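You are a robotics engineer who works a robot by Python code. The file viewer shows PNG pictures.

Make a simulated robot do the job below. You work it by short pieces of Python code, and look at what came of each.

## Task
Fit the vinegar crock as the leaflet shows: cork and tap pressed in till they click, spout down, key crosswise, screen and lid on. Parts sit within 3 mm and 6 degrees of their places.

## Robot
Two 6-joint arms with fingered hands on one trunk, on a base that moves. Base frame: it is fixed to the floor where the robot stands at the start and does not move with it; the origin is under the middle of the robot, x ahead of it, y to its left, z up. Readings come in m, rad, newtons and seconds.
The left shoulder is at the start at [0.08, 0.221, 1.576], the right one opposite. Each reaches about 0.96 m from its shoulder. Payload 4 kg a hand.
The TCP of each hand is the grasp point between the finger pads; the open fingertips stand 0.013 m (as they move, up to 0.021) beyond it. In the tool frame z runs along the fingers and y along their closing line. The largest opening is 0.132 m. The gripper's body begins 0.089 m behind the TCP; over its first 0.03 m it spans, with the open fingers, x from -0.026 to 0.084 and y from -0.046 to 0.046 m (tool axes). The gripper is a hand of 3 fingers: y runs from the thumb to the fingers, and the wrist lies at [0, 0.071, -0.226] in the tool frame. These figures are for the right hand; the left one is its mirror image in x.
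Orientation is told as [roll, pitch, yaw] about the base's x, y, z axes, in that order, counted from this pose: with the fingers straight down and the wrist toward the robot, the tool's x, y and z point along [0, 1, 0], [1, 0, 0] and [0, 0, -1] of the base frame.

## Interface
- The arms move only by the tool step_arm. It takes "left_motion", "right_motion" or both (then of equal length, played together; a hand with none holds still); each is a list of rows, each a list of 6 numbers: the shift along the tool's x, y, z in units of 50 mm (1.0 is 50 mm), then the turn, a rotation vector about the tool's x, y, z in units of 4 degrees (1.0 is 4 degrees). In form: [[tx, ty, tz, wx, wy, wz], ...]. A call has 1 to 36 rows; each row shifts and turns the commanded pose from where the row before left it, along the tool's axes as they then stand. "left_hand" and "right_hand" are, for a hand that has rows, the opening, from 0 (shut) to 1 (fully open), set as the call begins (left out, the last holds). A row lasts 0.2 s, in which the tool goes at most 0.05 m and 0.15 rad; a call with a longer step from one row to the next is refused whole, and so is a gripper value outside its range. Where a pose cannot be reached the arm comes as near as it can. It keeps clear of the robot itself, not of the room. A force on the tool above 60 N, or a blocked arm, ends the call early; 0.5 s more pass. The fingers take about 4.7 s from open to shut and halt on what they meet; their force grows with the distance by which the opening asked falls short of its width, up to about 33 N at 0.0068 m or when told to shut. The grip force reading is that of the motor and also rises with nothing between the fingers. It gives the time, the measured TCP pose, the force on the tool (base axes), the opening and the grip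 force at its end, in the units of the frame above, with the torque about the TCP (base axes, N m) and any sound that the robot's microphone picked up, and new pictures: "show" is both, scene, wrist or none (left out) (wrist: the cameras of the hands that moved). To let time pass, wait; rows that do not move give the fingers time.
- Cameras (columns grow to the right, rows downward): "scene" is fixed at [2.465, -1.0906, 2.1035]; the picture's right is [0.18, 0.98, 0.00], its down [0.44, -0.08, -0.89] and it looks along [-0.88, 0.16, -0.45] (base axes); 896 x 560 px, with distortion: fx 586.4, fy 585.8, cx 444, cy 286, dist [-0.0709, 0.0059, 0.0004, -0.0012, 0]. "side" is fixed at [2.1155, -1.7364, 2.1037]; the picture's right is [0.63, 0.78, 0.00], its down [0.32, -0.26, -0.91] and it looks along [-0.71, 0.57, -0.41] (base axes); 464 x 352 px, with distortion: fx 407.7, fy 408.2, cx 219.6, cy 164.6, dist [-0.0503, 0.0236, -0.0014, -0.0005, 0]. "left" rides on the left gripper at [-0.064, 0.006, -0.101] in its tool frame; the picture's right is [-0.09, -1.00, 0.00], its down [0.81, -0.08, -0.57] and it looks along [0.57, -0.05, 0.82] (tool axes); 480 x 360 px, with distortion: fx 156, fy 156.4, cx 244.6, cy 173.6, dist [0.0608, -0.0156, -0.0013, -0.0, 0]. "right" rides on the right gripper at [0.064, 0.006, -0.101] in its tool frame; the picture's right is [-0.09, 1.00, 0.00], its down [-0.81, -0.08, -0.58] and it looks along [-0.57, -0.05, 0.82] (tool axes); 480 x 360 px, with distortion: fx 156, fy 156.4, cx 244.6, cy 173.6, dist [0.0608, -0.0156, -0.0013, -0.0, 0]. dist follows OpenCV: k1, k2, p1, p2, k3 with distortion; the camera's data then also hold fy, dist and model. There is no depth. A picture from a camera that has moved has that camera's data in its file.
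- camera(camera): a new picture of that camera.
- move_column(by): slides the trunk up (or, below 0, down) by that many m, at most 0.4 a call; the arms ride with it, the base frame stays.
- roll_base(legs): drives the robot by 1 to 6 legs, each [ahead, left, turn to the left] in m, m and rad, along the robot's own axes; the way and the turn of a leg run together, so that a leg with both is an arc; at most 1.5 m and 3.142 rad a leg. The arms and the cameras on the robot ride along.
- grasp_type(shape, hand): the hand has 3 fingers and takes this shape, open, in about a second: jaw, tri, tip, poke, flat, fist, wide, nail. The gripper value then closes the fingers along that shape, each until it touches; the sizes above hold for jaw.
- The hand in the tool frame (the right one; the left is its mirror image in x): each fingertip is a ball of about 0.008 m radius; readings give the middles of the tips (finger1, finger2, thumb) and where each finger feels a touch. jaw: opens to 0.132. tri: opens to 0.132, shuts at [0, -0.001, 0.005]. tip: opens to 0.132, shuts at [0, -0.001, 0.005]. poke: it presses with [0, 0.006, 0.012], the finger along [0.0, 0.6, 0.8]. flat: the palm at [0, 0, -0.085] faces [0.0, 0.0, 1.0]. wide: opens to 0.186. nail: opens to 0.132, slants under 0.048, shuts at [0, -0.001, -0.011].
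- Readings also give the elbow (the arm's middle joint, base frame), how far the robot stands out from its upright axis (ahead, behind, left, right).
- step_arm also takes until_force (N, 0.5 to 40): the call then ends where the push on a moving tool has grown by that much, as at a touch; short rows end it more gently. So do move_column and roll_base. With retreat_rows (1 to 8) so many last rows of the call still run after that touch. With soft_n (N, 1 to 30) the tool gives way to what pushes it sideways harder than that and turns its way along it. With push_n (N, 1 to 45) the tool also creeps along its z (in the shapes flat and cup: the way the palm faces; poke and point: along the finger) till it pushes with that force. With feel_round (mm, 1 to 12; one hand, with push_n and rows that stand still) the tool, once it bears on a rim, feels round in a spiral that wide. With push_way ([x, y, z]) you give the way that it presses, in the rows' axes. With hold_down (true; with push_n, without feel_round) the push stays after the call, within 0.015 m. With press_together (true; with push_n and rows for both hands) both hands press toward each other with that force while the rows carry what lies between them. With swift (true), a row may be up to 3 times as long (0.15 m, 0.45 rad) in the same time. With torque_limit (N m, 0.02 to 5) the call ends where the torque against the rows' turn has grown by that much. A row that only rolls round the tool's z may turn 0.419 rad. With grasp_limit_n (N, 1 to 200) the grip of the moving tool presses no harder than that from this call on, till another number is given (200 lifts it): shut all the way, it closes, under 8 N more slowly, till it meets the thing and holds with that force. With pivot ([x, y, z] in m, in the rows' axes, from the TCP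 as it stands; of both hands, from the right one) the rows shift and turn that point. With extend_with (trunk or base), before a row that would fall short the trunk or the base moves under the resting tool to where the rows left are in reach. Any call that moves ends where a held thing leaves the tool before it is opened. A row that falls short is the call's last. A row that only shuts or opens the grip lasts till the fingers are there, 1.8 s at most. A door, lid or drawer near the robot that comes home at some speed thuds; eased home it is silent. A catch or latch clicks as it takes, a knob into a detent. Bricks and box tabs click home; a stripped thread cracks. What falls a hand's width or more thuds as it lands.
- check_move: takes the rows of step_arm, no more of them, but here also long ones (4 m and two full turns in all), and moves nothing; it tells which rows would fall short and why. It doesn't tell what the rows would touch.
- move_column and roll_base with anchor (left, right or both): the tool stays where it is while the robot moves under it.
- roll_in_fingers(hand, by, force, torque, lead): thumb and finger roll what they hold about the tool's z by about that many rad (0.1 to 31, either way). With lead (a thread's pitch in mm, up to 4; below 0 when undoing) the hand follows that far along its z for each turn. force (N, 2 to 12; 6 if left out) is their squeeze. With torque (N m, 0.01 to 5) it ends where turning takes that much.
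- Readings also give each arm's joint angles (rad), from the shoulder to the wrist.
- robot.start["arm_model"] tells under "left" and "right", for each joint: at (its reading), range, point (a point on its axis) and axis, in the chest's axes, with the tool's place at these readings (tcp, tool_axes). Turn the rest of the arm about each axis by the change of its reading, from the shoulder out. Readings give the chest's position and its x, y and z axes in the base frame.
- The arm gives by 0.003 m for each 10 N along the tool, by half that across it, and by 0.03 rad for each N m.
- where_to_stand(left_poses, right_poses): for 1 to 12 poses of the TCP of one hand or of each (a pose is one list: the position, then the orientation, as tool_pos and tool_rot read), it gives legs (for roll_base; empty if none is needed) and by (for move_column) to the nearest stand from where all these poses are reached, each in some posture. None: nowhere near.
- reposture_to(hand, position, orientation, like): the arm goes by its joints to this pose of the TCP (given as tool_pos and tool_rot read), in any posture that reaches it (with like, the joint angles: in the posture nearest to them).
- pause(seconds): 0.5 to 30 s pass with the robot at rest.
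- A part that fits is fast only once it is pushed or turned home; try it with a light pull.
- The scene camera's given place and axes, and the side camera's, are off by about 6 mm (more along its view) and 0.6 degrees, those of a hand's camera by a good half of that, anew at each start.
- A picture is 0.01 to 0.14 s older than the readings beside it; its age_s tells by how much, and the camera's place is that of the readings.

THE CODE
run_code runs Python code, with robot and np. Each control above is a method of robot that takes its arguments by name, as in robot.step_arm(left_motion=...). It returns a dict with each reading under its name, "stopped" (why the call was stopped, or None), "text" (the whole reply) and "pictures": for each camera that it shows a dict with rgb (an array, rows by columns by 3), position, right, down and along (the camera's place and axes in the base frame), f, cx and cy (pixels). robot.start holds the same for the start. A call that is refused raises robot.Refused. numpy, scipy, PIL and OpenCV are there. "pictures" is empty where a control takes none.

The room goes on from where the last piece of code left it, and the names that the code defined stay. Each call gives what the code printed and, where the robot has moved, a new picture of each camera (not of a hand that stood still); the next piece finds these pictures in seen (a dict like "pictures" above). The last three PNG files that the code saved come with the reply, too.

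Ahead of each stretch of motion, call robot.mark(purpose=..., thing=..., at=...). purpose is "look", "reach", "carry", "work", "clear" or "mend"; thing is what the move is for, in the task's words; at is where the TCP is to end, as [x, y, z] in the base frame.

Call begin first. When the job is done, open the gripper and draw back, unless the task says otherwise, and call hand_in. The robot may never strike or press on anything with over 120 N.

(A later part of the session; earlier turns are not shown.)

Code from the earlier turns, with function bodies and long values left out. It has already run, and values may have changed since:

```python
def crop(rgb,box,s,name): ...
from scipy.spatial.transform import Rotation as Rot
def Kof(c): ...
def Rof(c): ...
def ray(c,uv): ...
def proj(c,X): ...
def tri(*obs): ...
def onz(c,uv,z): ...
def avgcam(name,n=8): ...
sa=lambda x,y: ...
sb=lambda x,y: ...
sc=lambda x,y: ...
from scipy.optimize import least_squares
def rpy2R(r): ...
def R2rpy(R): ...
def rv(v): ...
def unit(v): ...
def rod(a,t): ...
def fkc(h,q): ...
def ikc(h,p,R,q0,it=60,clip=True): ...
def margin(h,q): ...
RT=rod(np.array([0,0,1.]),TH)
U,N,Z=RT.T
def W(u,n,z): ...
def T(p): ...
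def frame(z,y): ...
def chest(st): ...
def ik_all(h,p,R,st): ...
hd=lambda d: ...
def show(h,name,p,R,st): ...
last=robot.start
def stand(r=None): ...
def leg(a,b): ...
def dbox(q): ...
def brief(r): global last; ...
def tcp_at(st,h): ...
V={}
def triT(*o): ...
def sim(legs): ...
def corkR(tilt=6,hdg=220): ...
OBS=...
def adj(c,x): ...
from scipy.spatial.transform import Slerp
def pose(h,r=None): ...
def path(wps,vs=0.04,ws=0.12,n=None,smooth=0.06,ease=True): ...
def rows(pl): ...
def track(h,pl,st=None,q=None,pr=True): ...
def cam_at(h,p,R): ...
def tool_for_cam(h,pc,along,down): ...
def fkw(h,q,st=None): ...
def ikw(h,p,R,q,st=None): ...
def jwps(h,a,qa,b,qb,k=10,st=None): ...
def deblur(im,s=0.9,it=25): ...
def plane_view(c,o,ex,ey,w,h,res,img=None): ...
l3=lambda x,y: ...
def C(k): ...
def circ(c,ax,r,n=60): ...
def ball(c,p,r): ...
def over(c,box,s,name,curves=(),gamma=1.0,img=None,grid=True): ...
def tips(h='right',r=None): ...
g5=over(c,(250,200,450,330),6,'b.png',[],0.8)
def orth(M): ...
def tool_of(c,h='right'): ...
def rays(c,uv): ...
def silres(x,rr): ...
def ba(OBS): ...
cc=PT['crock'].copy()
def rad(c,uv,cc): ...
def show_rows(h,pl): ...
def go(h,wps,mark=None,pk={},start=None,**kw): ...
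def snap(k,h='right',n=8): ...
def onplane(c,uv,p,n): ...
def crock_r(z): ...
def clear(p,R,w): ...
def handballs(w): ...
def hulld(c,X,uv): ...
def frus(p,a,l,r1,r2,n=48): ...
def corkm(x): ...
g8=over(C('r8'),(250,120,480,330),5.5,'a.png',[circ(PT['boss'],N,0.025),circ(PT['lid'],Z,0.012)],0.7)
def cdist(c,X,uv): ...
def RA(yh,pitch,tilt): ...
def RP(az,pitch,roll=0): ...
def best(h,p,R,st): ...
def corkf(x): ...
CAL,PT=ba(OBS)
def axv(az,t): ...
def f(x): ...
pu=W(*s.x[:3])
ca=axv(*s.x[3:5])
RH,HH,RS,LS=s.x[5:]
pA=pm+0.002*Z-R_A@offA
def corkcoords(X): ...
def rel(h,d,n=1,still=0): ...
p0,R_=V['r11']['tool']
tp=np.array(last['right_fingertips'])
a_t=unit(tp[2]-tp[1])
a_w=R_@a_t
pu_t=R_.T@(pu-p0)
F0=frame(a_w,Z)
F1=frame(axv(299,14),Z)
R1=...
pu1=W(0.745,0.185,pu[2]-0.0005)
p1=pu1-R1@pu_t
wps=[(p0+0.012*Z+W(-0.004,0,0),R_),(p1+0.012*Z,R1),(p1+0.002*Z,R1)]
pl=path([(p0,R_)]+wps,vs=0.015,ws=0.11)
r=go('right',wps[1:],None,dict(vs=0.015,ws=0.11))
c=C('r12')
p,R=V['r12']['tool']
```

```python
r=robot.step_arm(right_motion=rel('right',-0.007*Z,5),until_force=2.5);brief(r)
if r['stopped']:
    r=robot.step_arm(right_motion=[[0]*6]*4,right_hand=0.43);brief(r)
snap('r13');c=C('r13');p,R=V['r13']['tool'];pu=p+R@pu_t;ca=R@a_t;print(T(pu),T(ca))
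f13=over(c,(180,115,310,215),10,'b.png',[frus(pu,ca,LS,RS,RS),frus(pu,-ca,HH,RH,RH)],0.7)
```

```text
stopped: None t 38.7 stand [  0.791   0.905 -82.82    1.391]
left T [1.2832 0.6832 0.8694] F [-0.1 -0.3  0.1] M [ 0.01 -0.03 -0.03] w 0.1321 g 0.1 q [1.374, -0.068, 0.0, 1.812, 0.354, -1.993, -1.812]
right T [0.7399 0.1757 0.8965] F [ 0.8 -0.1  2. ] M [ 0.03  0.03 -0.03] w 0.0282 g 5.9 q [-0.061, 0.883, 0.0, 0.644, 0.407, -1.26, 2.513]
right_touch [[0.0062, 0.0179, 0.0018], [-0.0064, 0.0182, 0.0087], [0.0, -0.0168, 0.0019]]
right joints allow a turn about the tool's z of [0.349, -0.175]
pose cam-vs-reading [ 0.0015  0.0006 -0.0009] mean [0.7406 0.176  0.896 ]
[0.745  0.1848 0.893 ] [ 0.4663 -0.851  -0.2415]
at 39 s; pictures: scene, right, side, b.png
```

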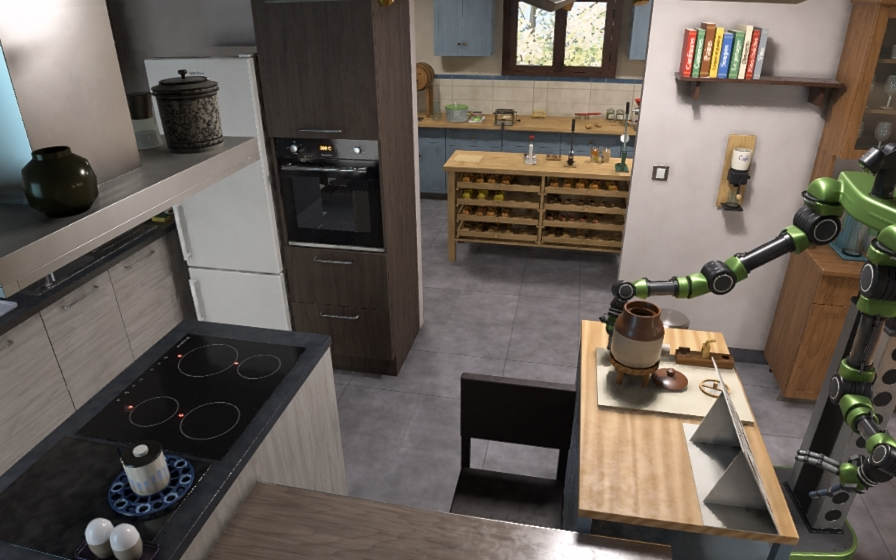

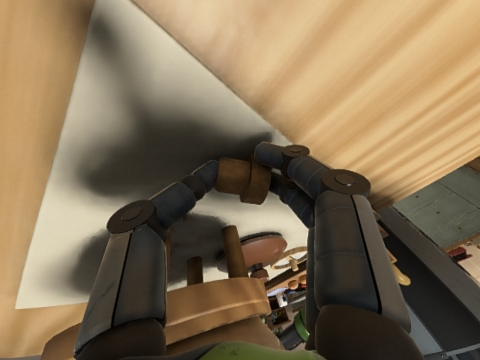

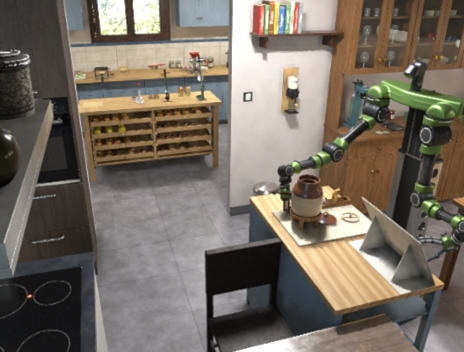

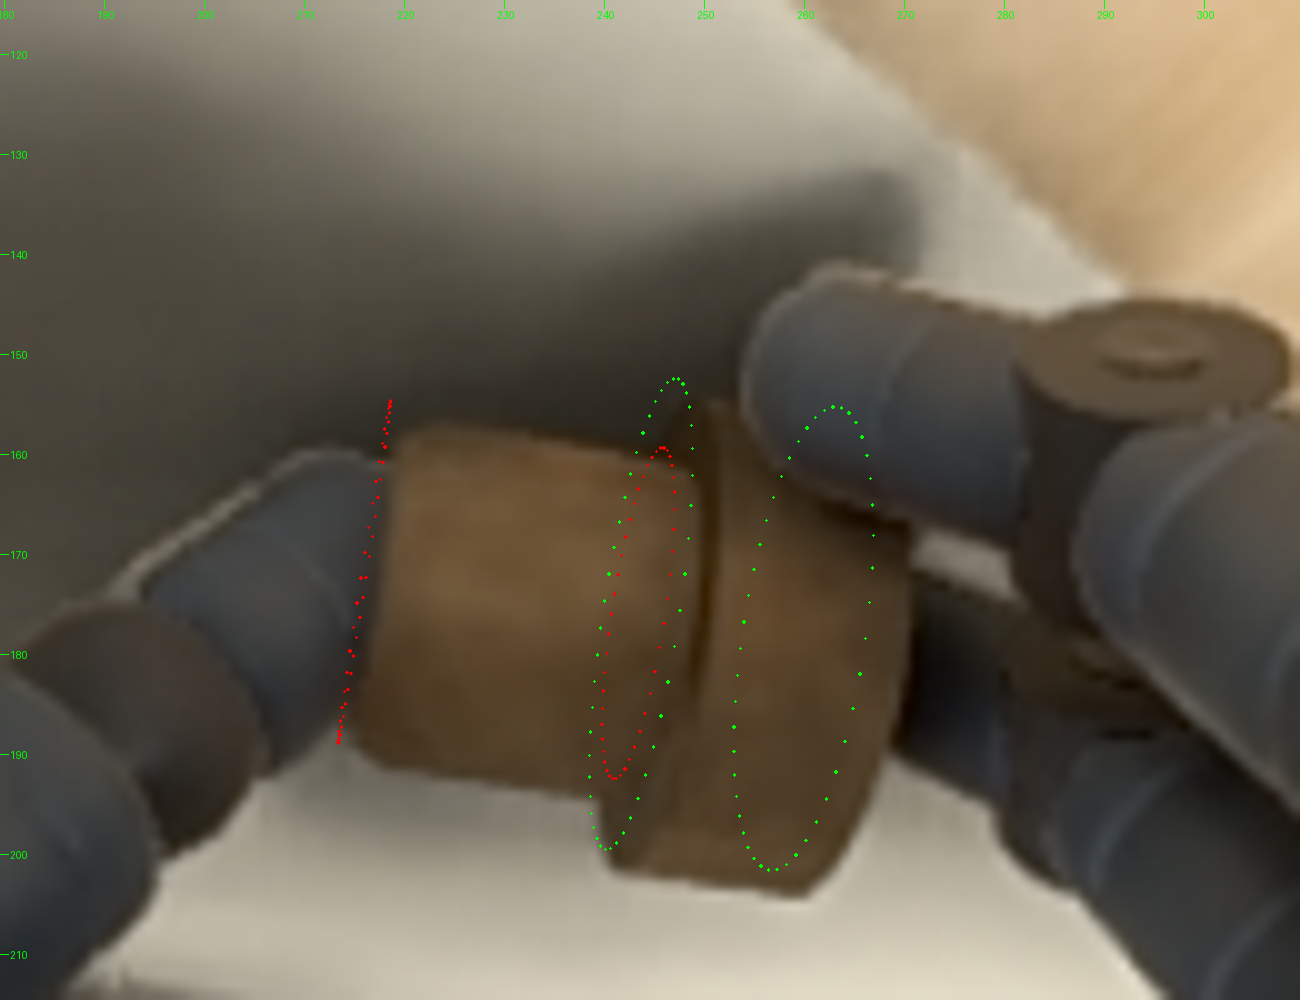

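```python
r=robot.step_arm(right_motion=rel('right',0.0015*Z,2,3),right_hand=0.44);brief(r)
snap('r13');c=C('r13')
f13=over(c,(180,115,310,215),10,'b.png',[frus(pu,ca,LS,RS,RS),frus(pu,-ca,HH,RH,RH)],0.7)
```

```text
stopped: None t 41.3 stand [  0.791   0.905 -82.82    1.391]
left T [1.2827 0.6841 0.8699] F [-0.6  0.4  0.7] M [0.01 0.03 0.02] w 0.1321 g 0.1 q [1.372, -0.068, 0.0, 1.812, 0.354, -1.991, -1.81]
right T [0.7401 0.1746 0.9011] F [-2.5  1.7 13.2] M [-0.33 -0.28 -0.04] w 0.0604 g 0.1 q [-0.058, 0.873, 0.0, 0.679, 0.414, -1.271, 2.515]
left_mean force [-0.07, -0.07, -0.03]
right_mean force [-1.56, 3.88, 12.87]
right_touch [None, None, [0.0054, -0.0437, 0.0148]]
right joints allow a turn about the tool's z of [0.349, -0.349]
pose cam-vs-reading [0.0011 0.     0.0019] mean [0.7406 0.1746 0.902 ]
at 41 s; pictures: scene, right, side, b.png
```

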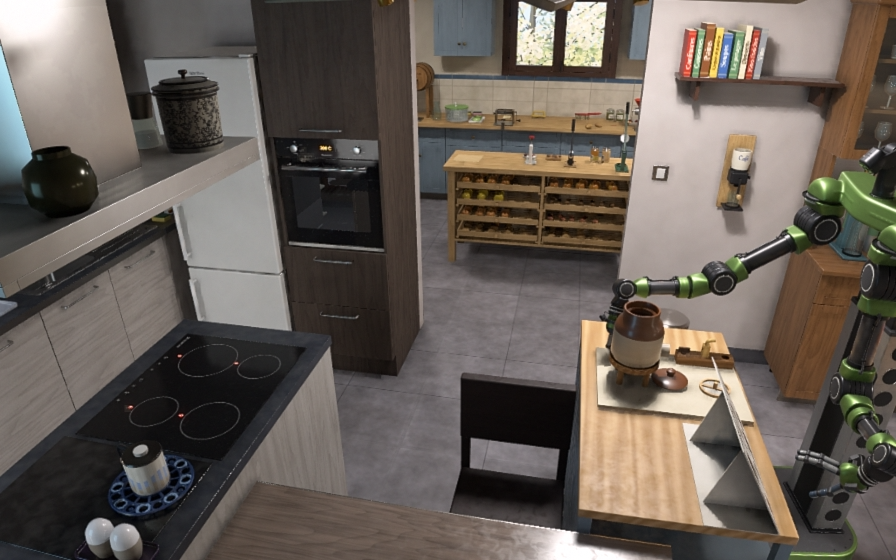

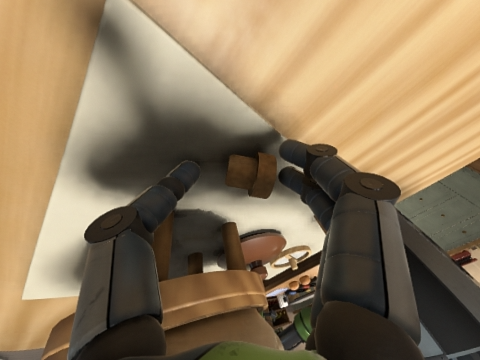

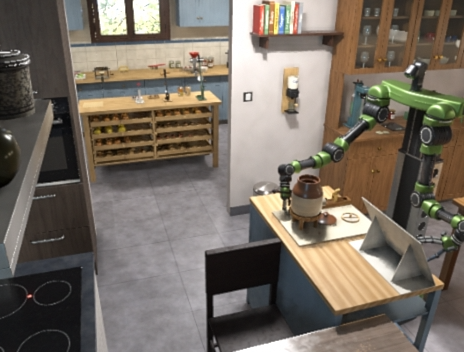

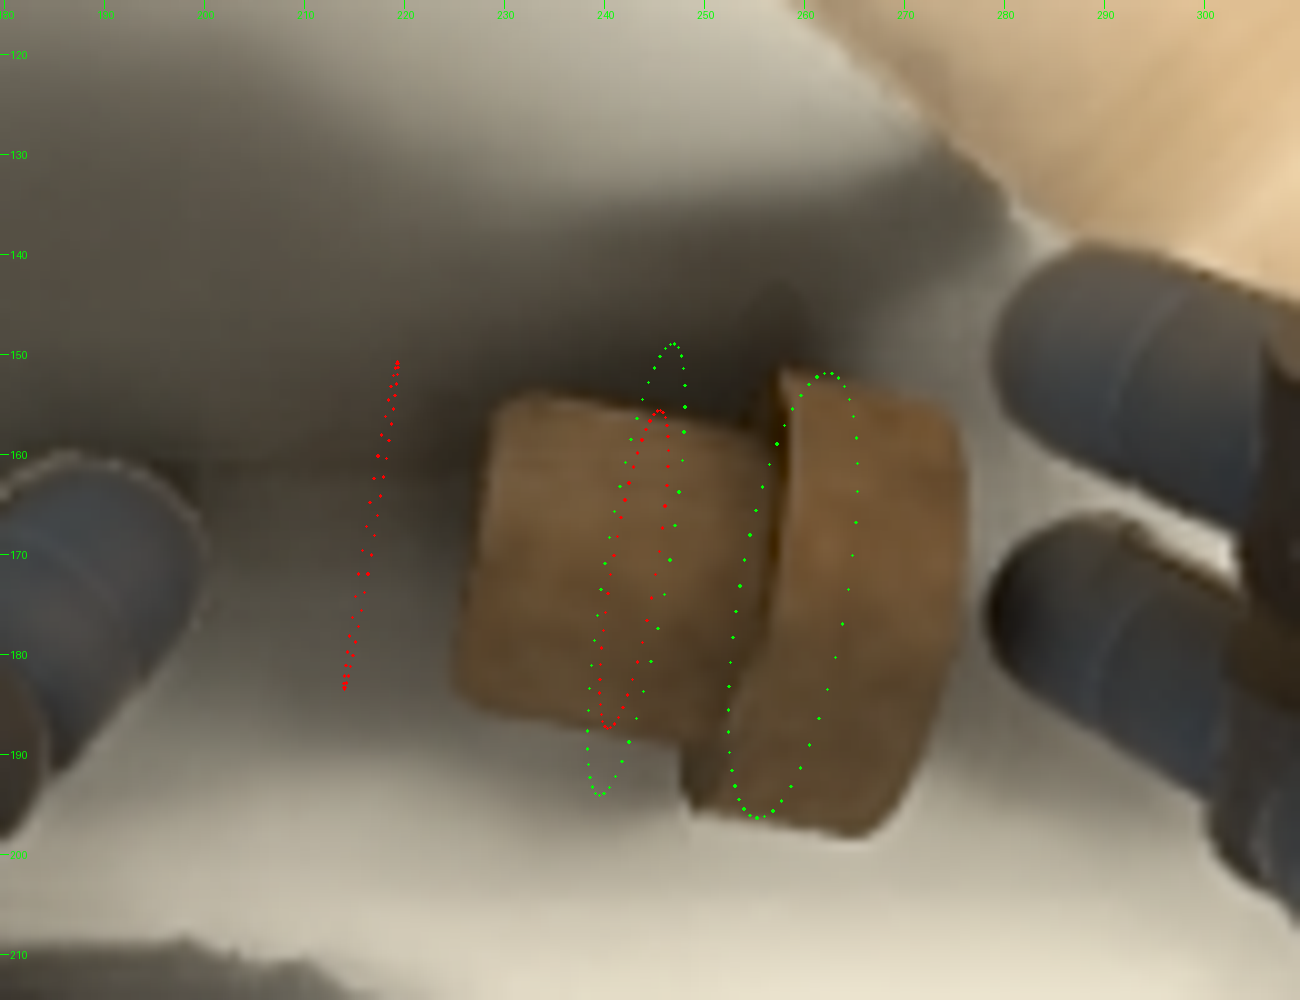

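```python
print('thumb z',tips()[2][2])
sh13=[f13(*p) for p in [(489,450),(472,560),(455,660),(550,394),(650,412),(735,428),(500,717),(600,732),(665,742)]]
hh13=[f13(*p) for p in [(800,372),(870,388),(930,405),(967,480),(960,600),(935,720),(895,805),(850,838),(770,827),(700,815),(681,770)]]
def fitcork(obs,x0,zfix=None):
    def f(x):
        pu=W(*x[:3]);a=axv(x[3],x[4])
        e=[np.r_[hulld(C(k),frus(pu,a,LS,RS,RS),s_) if len(s_) else [],hulld(C(k),frus(pu,-a,HH,RH,RH),h_)] for k,s_,h_ in obs]
        if zfix: e.append([(x[2]-zfix)/0.001*0.5,(x[4]-15)*0.3])
        return np.concatenate(e)
    s=least_squares(f,x0,x_scale=[.01,.01,.01,10,10]);print(s.cost,s.x);return W(*s.x[:3]),axv(*s.x[3:5]),s.x
HH=0.014;LS=0.022
pu,ca,xk=fitcork([('r13',sh13,hh13)],[0.742,0.19,0.894,297,14],0.895)
print('rack',T(onz(C('r8'),g8(792,90),0.876)),T(onz(C('r8'),g8(917,189),0.91)),T(onz(C('l3'),l3(745,866),0.91)),T(onz(C('l3'),l3(1003,1195),0.91)),T(onz(C('r5'),g5(1130,220),0.91)))
print('key',triT((C('S'),sa(627,374)),(C('r8'),g8(905,385)),(C('l3'),l3(890,825))))
def boxd(X,lo,hi): return np.linalg.norm(np.maximum(np.maximum(np.array(lo)-X,X-np.array(hi)),0),axis=1)
def cyld(X,c,r,z0,z1): return np.hypot(np.maximum(np.linalg.norm(X[:,:2]-c,axis=1)-r,0),np.maximum(np.maximum(z0-X[:,2],X[:,2]-z1),0))
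OB={'table':lambda X:boxd(X,[0.475,0.03,0],[1.52,0.6,0.863]),'mat':lambda X:boxd(X,[0.704,0.083,0],[1.065,0.583,0.876]),'rack':lambda X:boxd(X,[0.708,0.335,0],[0.772,0.58,0.911]),
'key':lambda X:boxd(X,[0.733,0.35,0],[0.747,0.405,0.942]),'tap':lambda X:boxd(X,[0.722,0.445,0],[0.758,0.515,0.99]),'lid':lambda X:np.minimum(cyld(X,[0.887,0.334],0.064,0,0.90),cyld(X,[0.887,0.334],0.015,0,0.925)),
'screen':lambda X:np.minimum(cyld(X,[0.905,0.485],0.052,0,0.886),cyld(X,[0.905,0.485],0.009,0,0.905)),'boss':lambda X:boxd(X,[0.863,0.2,0.98],[0.91,0.315,1.028]),'leaflet':lambda X:boxd(X,[1.09,0.36,0],[1.52,0.55,1.13])}
def crockd(X):
    zs=np.linspace(0.876,1.16,100);rho=np.linalg.norm(X[:,:2]-T(cc)[:2],axis=1);return np.sqrt(np.maximum(rho[:,None]-crock_r(zs),0)**2+(X[:,2:3]-zs)**2).min(1)
OB['crock']=crockd
def checkpath(pl,w,h='right',skip=(),st=None,q=None,extra=None):
    o=track(h,pl,st,q,pr=False);c,Rc=chest(st or stand())
    for i,((p,R),(q,e)) in enumerate(zip(pl,o)):
        B=handballs(w)
        if extra is not None: B=np.vstack([B,extra])
        X=p+B[:,:3]@R.T;pts=c+fkc(h,q)[2]@Rc.T
        X=np.vstack([X,np.linspace(pts[3],pts[5],8)])@RT;rr=np.r_[B[:,3],np.linspace(0.055,0.045,8)]
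        d=sorted((round(float((OB[k](X)-rr).min()),3),k) for k in OB if k not in skip)
        print(i,np.round(T(p),3),np.round(q,2),'e%.3f'%e,d[:3])
OB['cork']=lambda X:np.minimum(np.linalg.norm(X-T(pu-ca*0.007),axis=1)-0.019,np.linalg.norm(X-T(pu+ca*0.013),axis=1)-0.015)
R_D=RP(xk[3],26);pD=pu-ca*0.0085-R_D@np.array([0,0.001,0.0045]);preD=pD-R_D[:,2]*0.035+0.004*Z
p0,R_=V['r13']['tool'];Rm=Slerp([0,1],Rot.from_matrix([R_,R_D]))
wps=[(p0+W(-0.002,0.002,0.035),Rm(0.08).as_matrix()),(W(0.728,0.205,0.942),Rm(0.55).as_matrix()),(preD,R_D)]
pk=dict(vs=0.017,ws=0.135,smooth=0.03)
checkpath(path([(p0,R_)]+wps,**pk),0.06)
```

```text
thumb z 0.8878886934908827
0.40851709239609235 [  0.7416   0.1926   0.895  299.475   15.902 ]
rack [0.718  0.3731 0.876 ] [0.7182 0.3726 0.91  ] [0.7713 0.3759 0.91  ] [0.7717 0.5763 0.91  ] [0.7172 0.572  0.91  ]
key (array([0.7439, 0.3951, 0.9334]), [0.0054, 0.0053, 0.0004])
0 [0.741 0.175 0.902] [-0.06  0.9   0.    0.62  0.41 -1.24  2.51] e0.000 [(-0.004, 'cork'), (0.005, 'mat'), (0.018, 'table')]
1 [0.74  0.175 0.91 ] [-0.06  0.86  0.    0.71  0.41 -1.28  2.5 ] e0.000 [(0.001, 'cork'), (0.013, 'mat'), (0.026, 'table')]
2 [0.739 0.176 0.926] [-0.06  0.8   0.    0.88  0.41 -1.35  2.48] e0.000 [(0.013, 'cork'), (0.024, 'crock'), (0.031, 'mat')]
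3 [0.738 0.178 0.936] [-0.06  0.74  0.    1.03  0.42 -1.38  2.42] e0.000 [(0.018, 'crock'), (0.022, 'cork'), (0.043, 'mat')]
4 [0.736 0.183 0.938] [-0.06  0.66  0.    1.17  0.44 -1.39  2.33] e0.000 [(0.012, 'crock'), (0.023, 'cork'), (0.047, 'mat')]
5 [0.735 0.187 0.939] [-0.06  0.58  0.    1.29  0.47 -1.38  2.22] e0.000 [(0.007, 'crock'), (0.024, 'cork'), (0.049, 'mat')]
6 [0.733 0.191 0.94 ] [-0.05  0.51  0.    1.39  0.51 -1.36  2.11] e0.000 [(0.003, 'crock'), (0.026, 'cork'), (0.047, 'mat')]
7 [0.732 0.196 0.94 ] [-0.04  0.44  0.    1.48  0.56 -1.34  1.98] e0.000 [(0.002, 'crock'), (0.027, 'cork'), (0.046, 'mat')]
8 [0.73  0.2   0.941] [-0.03  0.38  0.    1.55  0.62 -1.32  1.84] e0.000 [(0.003, 'crock'), (0.027, 'cork'), (0.045, 'mat')]
9 [0.728 0.204 0.941] [-0.01  0.32  0.    1.6   0.68 -1.3   1.69] e0.000 [(0.008, 'crock'), (0.027, 'cork'), (0.044, 'mat')]
10 [0.727 0.208 0.939] [ 0.01  0.27  0.    1.63  0.76 -1.27  1.52] e0.000 [(0.012, 'crock'), (0.025, 'cork'), (0.041, 'mat')]
11 [0.726 0.213 0.935] [ 0.03  0.22  0.    1.65  0.84 -1.26  1.34] e0.000 [(0.018, 'crock'), (0.023, 'cork'), (0.038, 'mat')]
12 [0.725 0.217 0.931] [ 0.06  0.18  0.    1.65  0.93 -1.26  1.15] e0.000 [(0.023, 'cork'), (0.023, 'crock'), (0.034, 'mat')]
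13 [0.724 0.221 0.928] [ 0.09  0.15  0.    1.63  1.02 -1.27  0.96] e0.000 [(0.023, 'cork'), (0.029, 'crock'), (0.032, 'mat')]
14 [0.723 0.225 0.924] [ 0.13  0.14  0.    1.6   1.1  -1.3   0.76] e0.000 [(0.025, 'cork'), (0.029, 'mat'), (0.034, 'key')]
15 [0.721 0.229 0.92 ] [ 0.16  0.13  0.    1.56  1.17 -1.34  0.57] e0.000 [(0.026, 'key'), (0.027, 'cork'), (0.027, 'mat')]
16 [0.721 0.231 0.919] [ 0.17  0.13  0.    1.53  1.2  -1.36  0.48] e0.000 [(0.025, 'key'), (0.026, 'mat'), (0.027, 'cork')]
at 41 s; pictures: none, as the robot has not moved
```

```python
OB['rack']=lambda X:boxd(X,[0.717,0.372,0],[0.772,0.576,0.911]);OB['key']=lambda X:boxd(X,[0.738,0.375,0],[0.751,0.425,0.94])
wps=[(p0+W(-0.004,0.001,0.034),Rm(0.05).as_matrix()),(W(0.708,0.2,0.942),Rm(0.42).as_matrix()),(preD,R_D)]
checkpath(path([(p0,R_)]+wps,**pk),0.06)
r=go('right',wps,('reach','cork'),pk,start=(p0-0.003*Z,R_))
snap('r14');c=C('r14');print(T(preD))
f14=over(c,(180,115,310,215),10,'b.png',[frus(pu,ca,LS,RS,RS),frus(pu,-ca,HH,RH,RH),circ(pu-ca*HH,ca,0.009)],0.7)
```

```text
0 [0.741 0.175 0.902] [-0.06  0.9   0.    0.62  0.41 -1.24  2.51] e0.000 [(-0.004, 'cork'), (0.005, 'mat'), (0.018, 'table')]
1 [0.74  0.175 0.909] [-0.06  0.87  0.    0.69  0.41 -1.28  2.51] e0.000 [(0.001, 'cork'), (0.013, 'mat'), (0.026, 'table')]
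2 [0.738 0.175 0.925] [-0.06  0.83  0.    0.82  0.41 -1.34  2.5 ] e0.000 [(0.013, 'cork'), (0.028, 'crock'), (0.029, 'mat')]
3 [0.735 0.177 0.935] [-0.06  0.77  0.    0.96  0.42 -1.38  2.46] e0.000 [(0.023, 'cork'), (0.025, 'crock'), (0.041, 'mat')]
4 [0.73  0.182 0.938] [-0.05  0.69  0.    1.11  0.44 -1.4   2.37] e0.000 [(0.021, 'crock'), (0.023, 'cork'), (0.046, 'mat')]
5 [0.724 0.186 0.939] [-0.04  0.61  0.    1.25  0.46 -1.4   2.27] e0.000 [(0.019, 'crock'), (0.022, 'cork'), (0.049, 'mat')]
6 [0.719 0.191 0.94 ] [-0.03  0.54  0.    1.36  0.5  -1.39  2.16] e0.000 [(0.019, 'crock'), (0.022, 'cork'), (0.051, 'mat')]
7 [0.714 0.195 0.941] [-0.02  0.47  0.    1.45  0.55 -1.38  2.04] e0.000 [(0.02, 'cork'), (0.021, 'crock'), (0.052, 'mat')]
8 [0.709 0.2   0.941] [ 0.    0.41  0.    1.53  0.6  -1.36  1.91] e0.000 [(0.019, 'cork'), (0.023, 'crock'), (0.053, 'mat')]
9 [0.71  0.204 0.939] [ 0.01  0.35  0.    1.58  0.66 -1.33  1.77] e0.000 [(0.017, 'cork'), (0.024, 'crock'), (0.05, 'mat')]
10 [0.711 0.207 0.937] [ 0.03  0.3   0.    1.62  0.72 -1.31  1.62] e0.000 [(0.015, 'cork'), (0.024, 'crock'), (0.046, 'mat')]
11 [0.713 0.211 0.934] [ 0.04  0.25  0.    1.64  0.79 -1.28  1.46] e0.000 [(0.015, 'cork'), (0.027, 'crock'), (0.043, 'mat')]
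12 [0.714 0.215 0.931] [ 0.06  0.21  0.    1.65  0.87 -1.27  1.29] e0.000 [(0.016, 'cork'), (0.03, 'crock'), (0.039, 'mat')]
13 [0.716 0.218 0.928] [ 0.09  0.17  0.    1.64  0.95 -1.27  1.11] e0.000 [(0.017, 'cork'), (0.033, 'crock'), (0.036, 'mat')]
14 [0.717 0.222 0.925] [ 0.11  0.15  0.    1.63  1.03 -1.28  0.93] e0.000 [(0.02, 'cork'), (0.033, 'mat'), (0.036, 'crock')]
15 [0.719 0.226 0.923] [ 0.14  0.13  0.    1.6   1.1  -1.3   0.74] e0.000 [(0.023, 'cork'), (0.03, 'mat'), (0.037, 'table')]
16 [0.72  0.229 0.92 ] [ 0.16  0.13  0.    1.55  1.17 -1.34  0.56] e0.000 [(0.027, 'cork'), (0.027, 'mat'), (0.035, 'table')]
17 [0.721 0.231 0.919] [ 0.17  0.13  0.    1.53  1.2  -1.36  0.48] e0.000 [(0.026, 'mat'), (0.027, 'cork'), (0.034, 'table')]
stopped: None t 45.4 stand [  0.791   0.905 -82.82    1.39 ]
left T [1.2826 0.6829 0.8706] F [ 0.3 -0.3  0.1] M [-0.01 -0.    0.  ] w 0.1321 g 0.1 q [1.372, -0.068, 0.0, 1.812, 0.354, -1.993, -1.81]
right T [0.721  0.2313 0.9158] F [-0.4  0.5 -0.3] M [-0.04  0.    0.  ] w 0.0591 g 0.0 q [0.175, 0.119, 0.0, 1.552, 1.19, -1.375, 0.492]
right joints allow a turn about the tool's z of [1.92, -3.84]
pose cam-vs-reading [0.0008 0.002  0.0006] mean [0.7215 0.2323 0.9161]
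[0.7209 0.2311 0.9186]
at 45 s; pictures: scene, right, side, b.png
```

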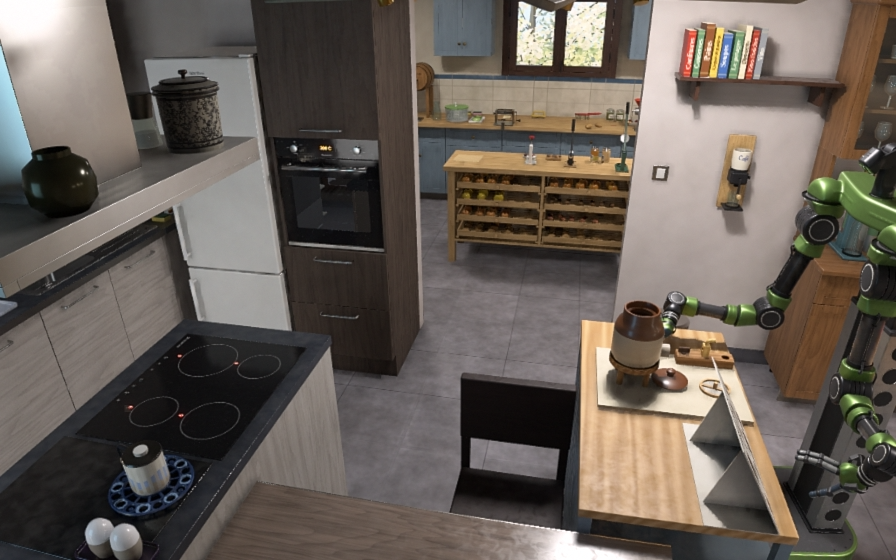

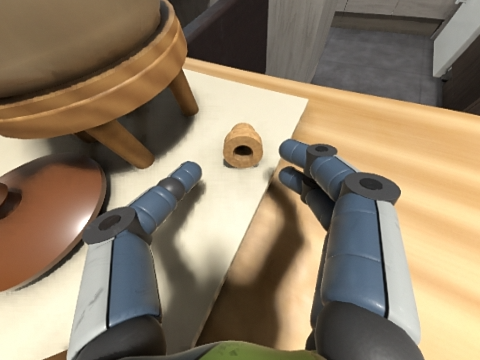

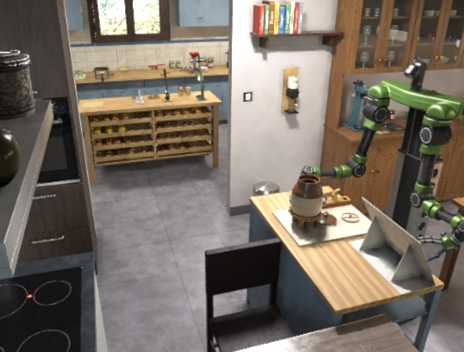

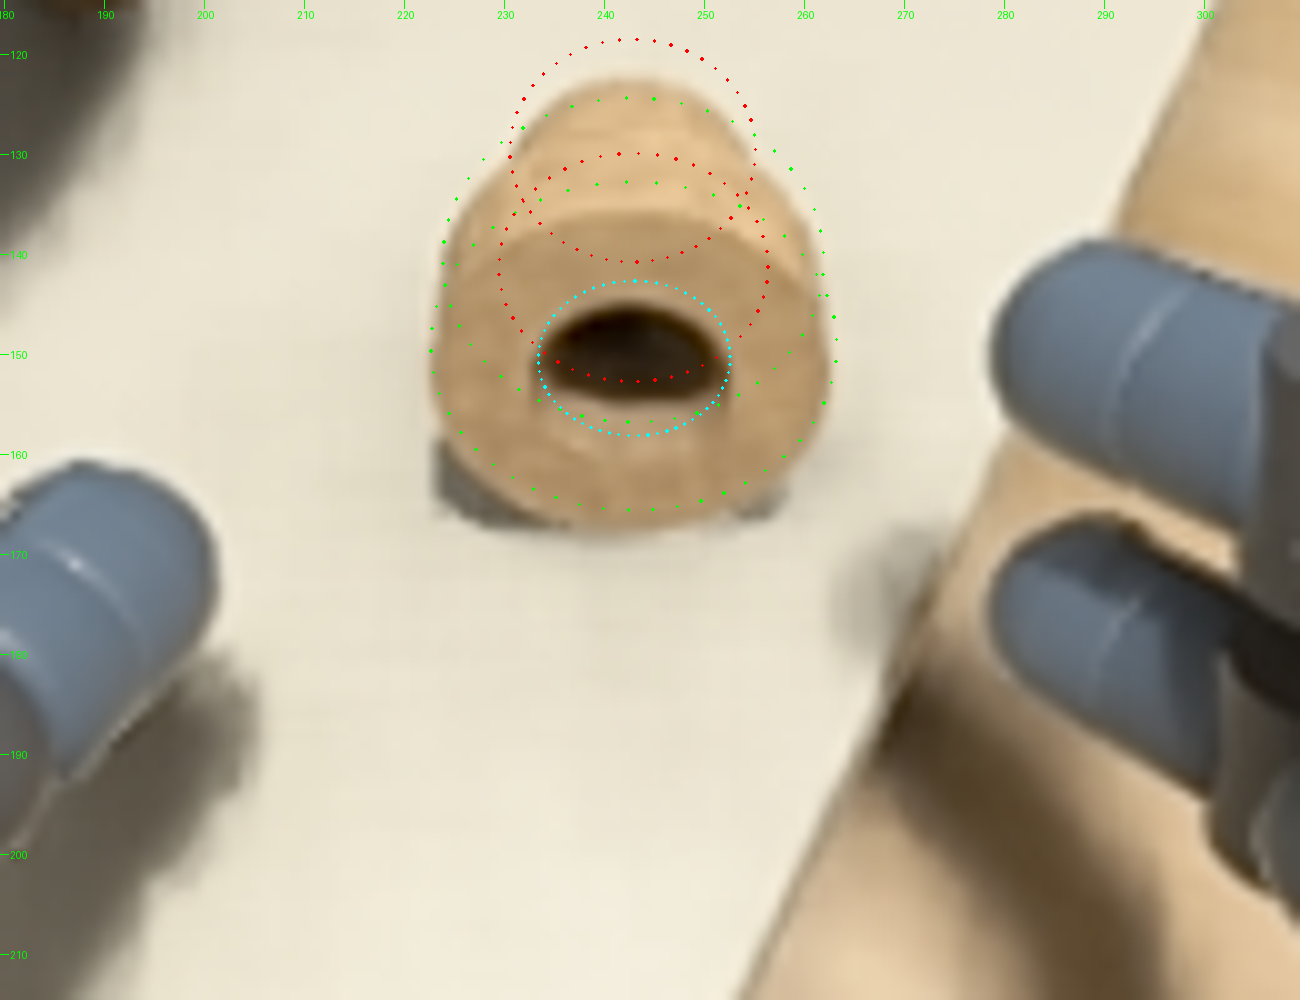

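```python
sh14=[f14(*p) for p in [(525,142),(565,97),(630,78),(695,96),(738,140)]]
hh14=[f14(*p) for p in [(490,182),(455,230),(438,300),(430,380),(455,448),(520,507),(630,532),(740,500),(805,440),(831,370),(820,280),(800,215),(770,178)]]
face14=[f14(*p) for p in [(480,262),(550,223),(630,211),(710,223),(785,265)]]
def f(x):
    pu=W(*x[:3]);a=axv(x[3],x[4]);rh,hh,rs,ls=x[8:12];e=[x[5:8]/0.0015*0.4,(x[8:12]-[0.0185,0.014,0.0135,0.022])/0.0007*0.4]
    for k,s_,h_,o in (('r13',sh13,hh13,x[5:8]),('r14',sh14,hh14,0)):
        e+=[hulld(C(k),np.vstack([frus(pu+o,a,ls-0.002,rs,rs),circ(pu+o+a*ls,a,rs-0.0015)]),s_),hulld(C(k),frus(pu+o,-a,hh,rh,rh),h_)]
    e+=[hulld(C('r14'),circ(pu-a*hh,a,rh),face14),[(x[2]-0.8945)/0.0015*0.4]]
    return np.concatenate(e)
s=least_squares(f,np.r_[xk,0,0,0,0.0185,0.014,0.0135,0.022],x_scale=[.01,.01,.01,10,10]+[.01]*7);print(s.cost,s.x)
pu,ca=W(*s.x[:3]),axv(*s.x[3:5]);RH,HH,RS,LS=s.x[8:12]
print(proj(C('r14'),PT['matc1']));h14=over(V['r14'],(290,85,330,115),10,'c.png')
R_D=RP(s.x[3],24);pD=pu-ca*0.008-R_D@np.array([0,0.001,0.0045])+0.0005*Z
checkpath(path([V['r14']['tool'],(pD,R_D)],vs=0.015),0.055)
```

```text
1.4501093439734702 [  0.7413   0.1941   0.8929 299.4689  16.5664  -0.0007  -0.0016   0.0024
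   0.0189   0.0139   0.0134   0.0218]
[[309.2709  98.4961]]
0 [0.721 0.232 0.916] [ 0.17  0.13  0.    1.53  1.19 -1.37  0.49] e0.000 [(0.022, 'mat'), (0.024, 'cork'), (0.032, 'table')]
1 [0.724 0.228 0.913] [ 0.17  0.14  0.    1.51  1.19 -1.36  0.47] e0.000 [(0.019, 'mat'), (0.02, 'cork'), (0.029, 'table')]
2 [0.729 0.219 0.907] [ 0.16  0.16  0.    1.45  1.21 -1.33  0.43] e0.000 [(0.011, 'mat'), (0.013, 'cork'), (0.023, 'table')]
3 [0.734 0.209 0.9  ] [ 0.14  0.19  0.    1.39  1.23 -1.3   0.39] e0.000 [(0.003, 'mat'), (0.01, 'cork'), (0.016, 'table')]
4 [0.736 0.205 0.898] [ 0.14  0.2   0.    1.36  1.24 -1.28  0.36] e0.000 [(0.0, 'mat'), (0.009, 'cork'), (0.013, 'table')]
at 45 s; pictures: c.png
```

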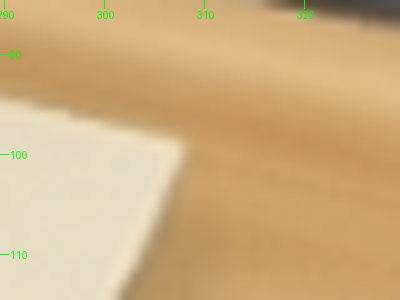

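```python
OBS['matc1'].append(('r14',h14(190,143)))
pD=pD+0.0015*Z
r=go('right',[(pD,R_D)],('reach','cork'),dict(vs=0.012),start=V['r14']['tool'],until_force=4,hand=0.38)
snap('r15');c=C('r15');print(T(pD));p,R=V['r15']['tool']
print([corkcoords(p+R@np.array(t)) for t in last['right_fingertips']])
f15=over(c,(180,115,310,215),10,'b.png',[frus(pu,ca,LS,RS,RS),frus(pu,-ca,HH,RH,RH),circ(pu-ca*HH,ca,0.009)]+[ball(c,p+R@np.array(t),0.008) for t in last['right_fingertips']],0.9)
```

```text
stopped: None t 47.4 stand [  0.791   0.905 -82.82    1.39 ]
left T [1.2826 0.683  0.8706] F [-0.2  0.4  0.6] M [-0.03 -0.02 -0.01] w 0.1321 g 0.1 q [1.372, -0.068, 0.0, 1.812, 0.354, -1.993, -1.81]
right T [0.7353 0.2055 0.8982] F [0.1 0.7 0.1] M [ 0.02 -0.01  0.  ] w 0.0504 g 0.0 q [0.145, 0.187, 0.0, 1.386, 1.236, -1.299, 0.374]
right joints allow a turn about the tool's z of [1.92, -3.665]
pose cam-vs-reading [ 0.0004 -0.0005 -0.    ] mean [0.7355 0.2052 0.8982]
[0.7364 0.2049 0.899 ]
[array([ 0.0068, -0.0323,  0.0124,  0.0313]), array([ 0.0106, -0.0326, -0.0105,  0.0104]), array([0.0101, 0.0345, 0.001 , 0.0213])]
at 47 s; pictures: scene, right, side, b.png
```

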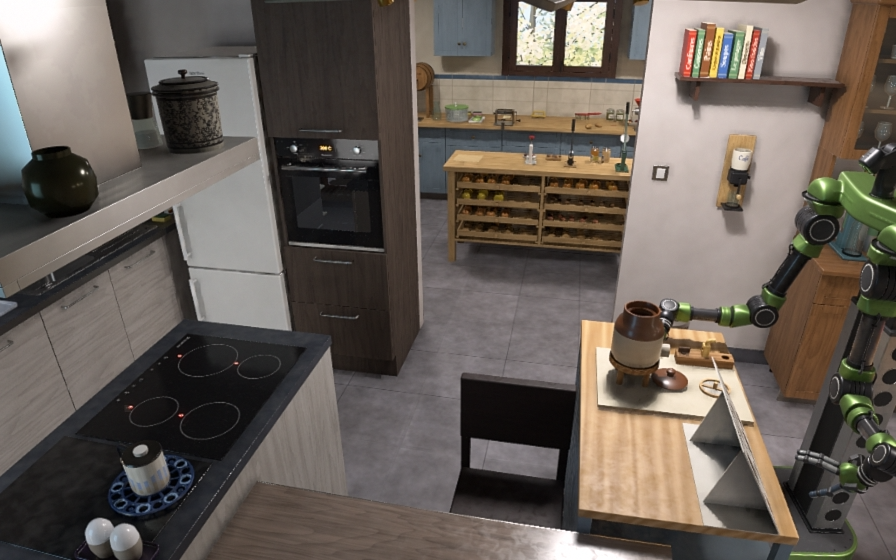

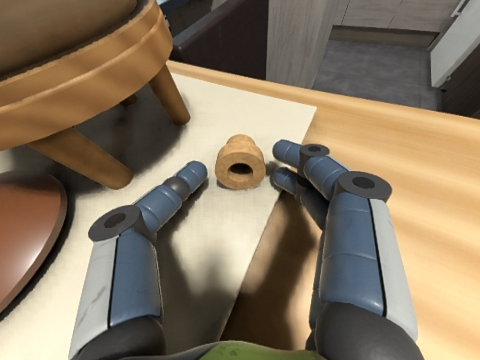

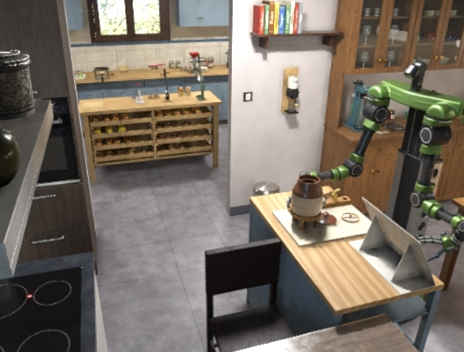

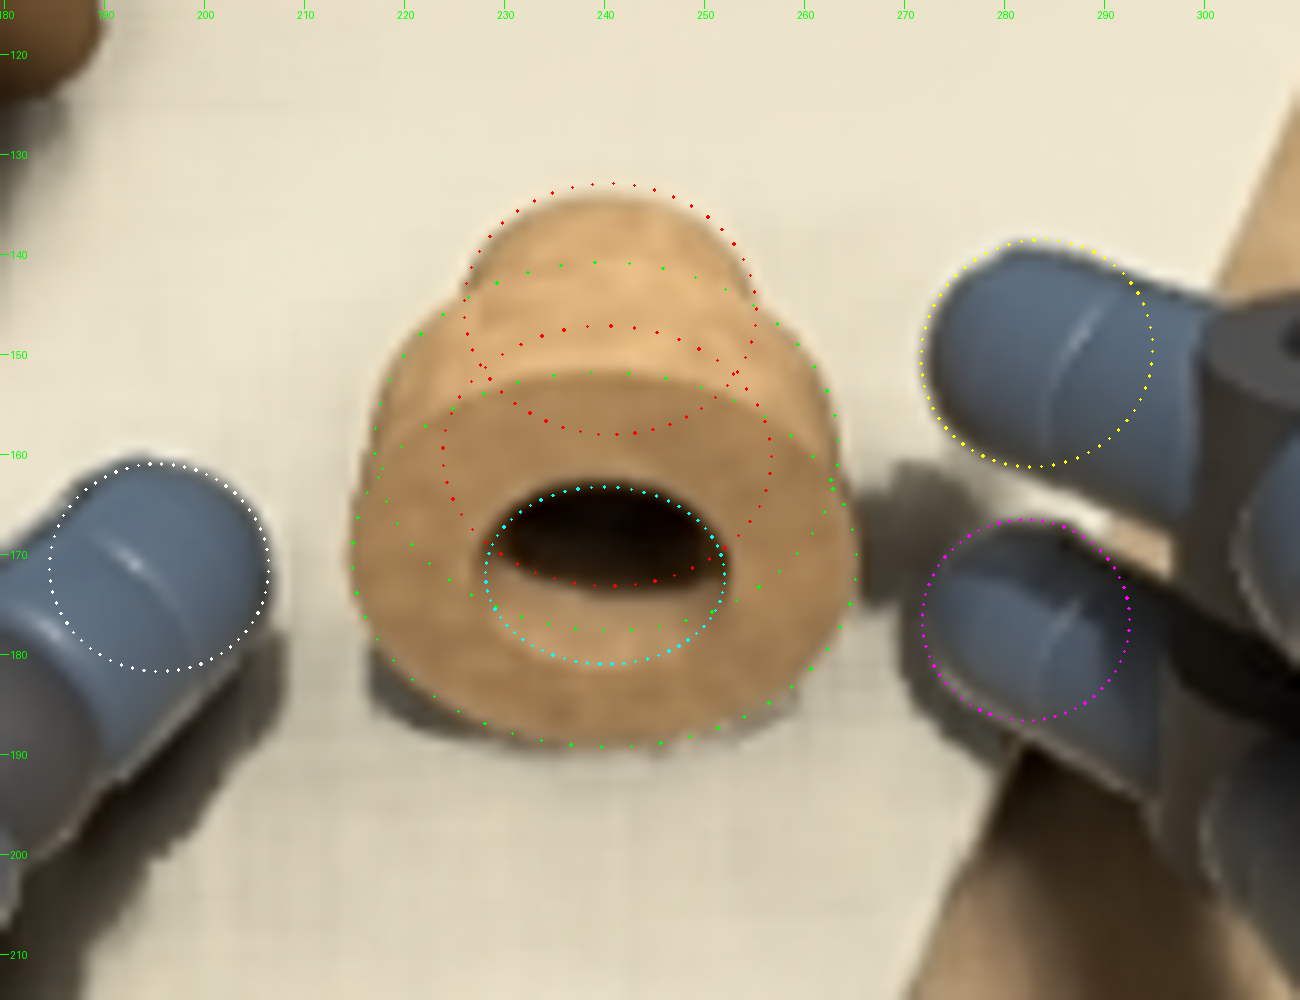

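```python
r=robot.step_arm(right_motion=rel('right',ca*0.0016,1,4),right_hand=0.1,grasp_limit_n=24);brief(r);print(r['right_fingertips'])
snap('r16');c=C('r16');p,R=V['r16']['tool']
f16=over(c,(180,115,310,215),10,'b.png',[frus(pu,ca,LS,RS,RS),frus(pu,-ca,HH,RH,RH),circ(pu-ca*HH,ca,0.0095)],0.9)
```

```text
stopped: None t 48.6 stand [  0.791   0.905 -82.82    1.39 ]
left T [1.2826 0.6829 0.8706] F [-0.4  0.4  0.3] M [-0.03 -0.    0.02] w 0.1321 g 0.0 q [1.372, -0.068, 0.0, 1.812, 0.354, -1.993, -1.81]
right T [0.7371 0.2047 0.898 ] F [-0.1 -0.7  0.8] M [-0.01 -0.03  0.01] w 0.0314 g 24.1 q [0.143, 0.188, 0.0, 1.382, 1.236, -1.295, 0.372]
left_mean force [0.42, 0.04, -0.1]
right_mean force [0.28, 0.29, 0.49]
right_touch [[0.0079, 0.0188, 0.0052], [-0.0079, 0.0189, 0.0035], [-0.0002, -0.0161, 0.0035]]
right joints allow a turn about the tool's z of [1.92, -3.665]
[[0.0123, 0.0218, 0.0055], [-0.0119, 0.0235, 0.005], [0.0001, -0.0207, 0.0023]]
pose cam-vs-reading [-0.0003  0.0011 -0.0013] mean [0.737  0.2053 0.8974]
at 49 s; pictures: scene, right, side, b.png
```

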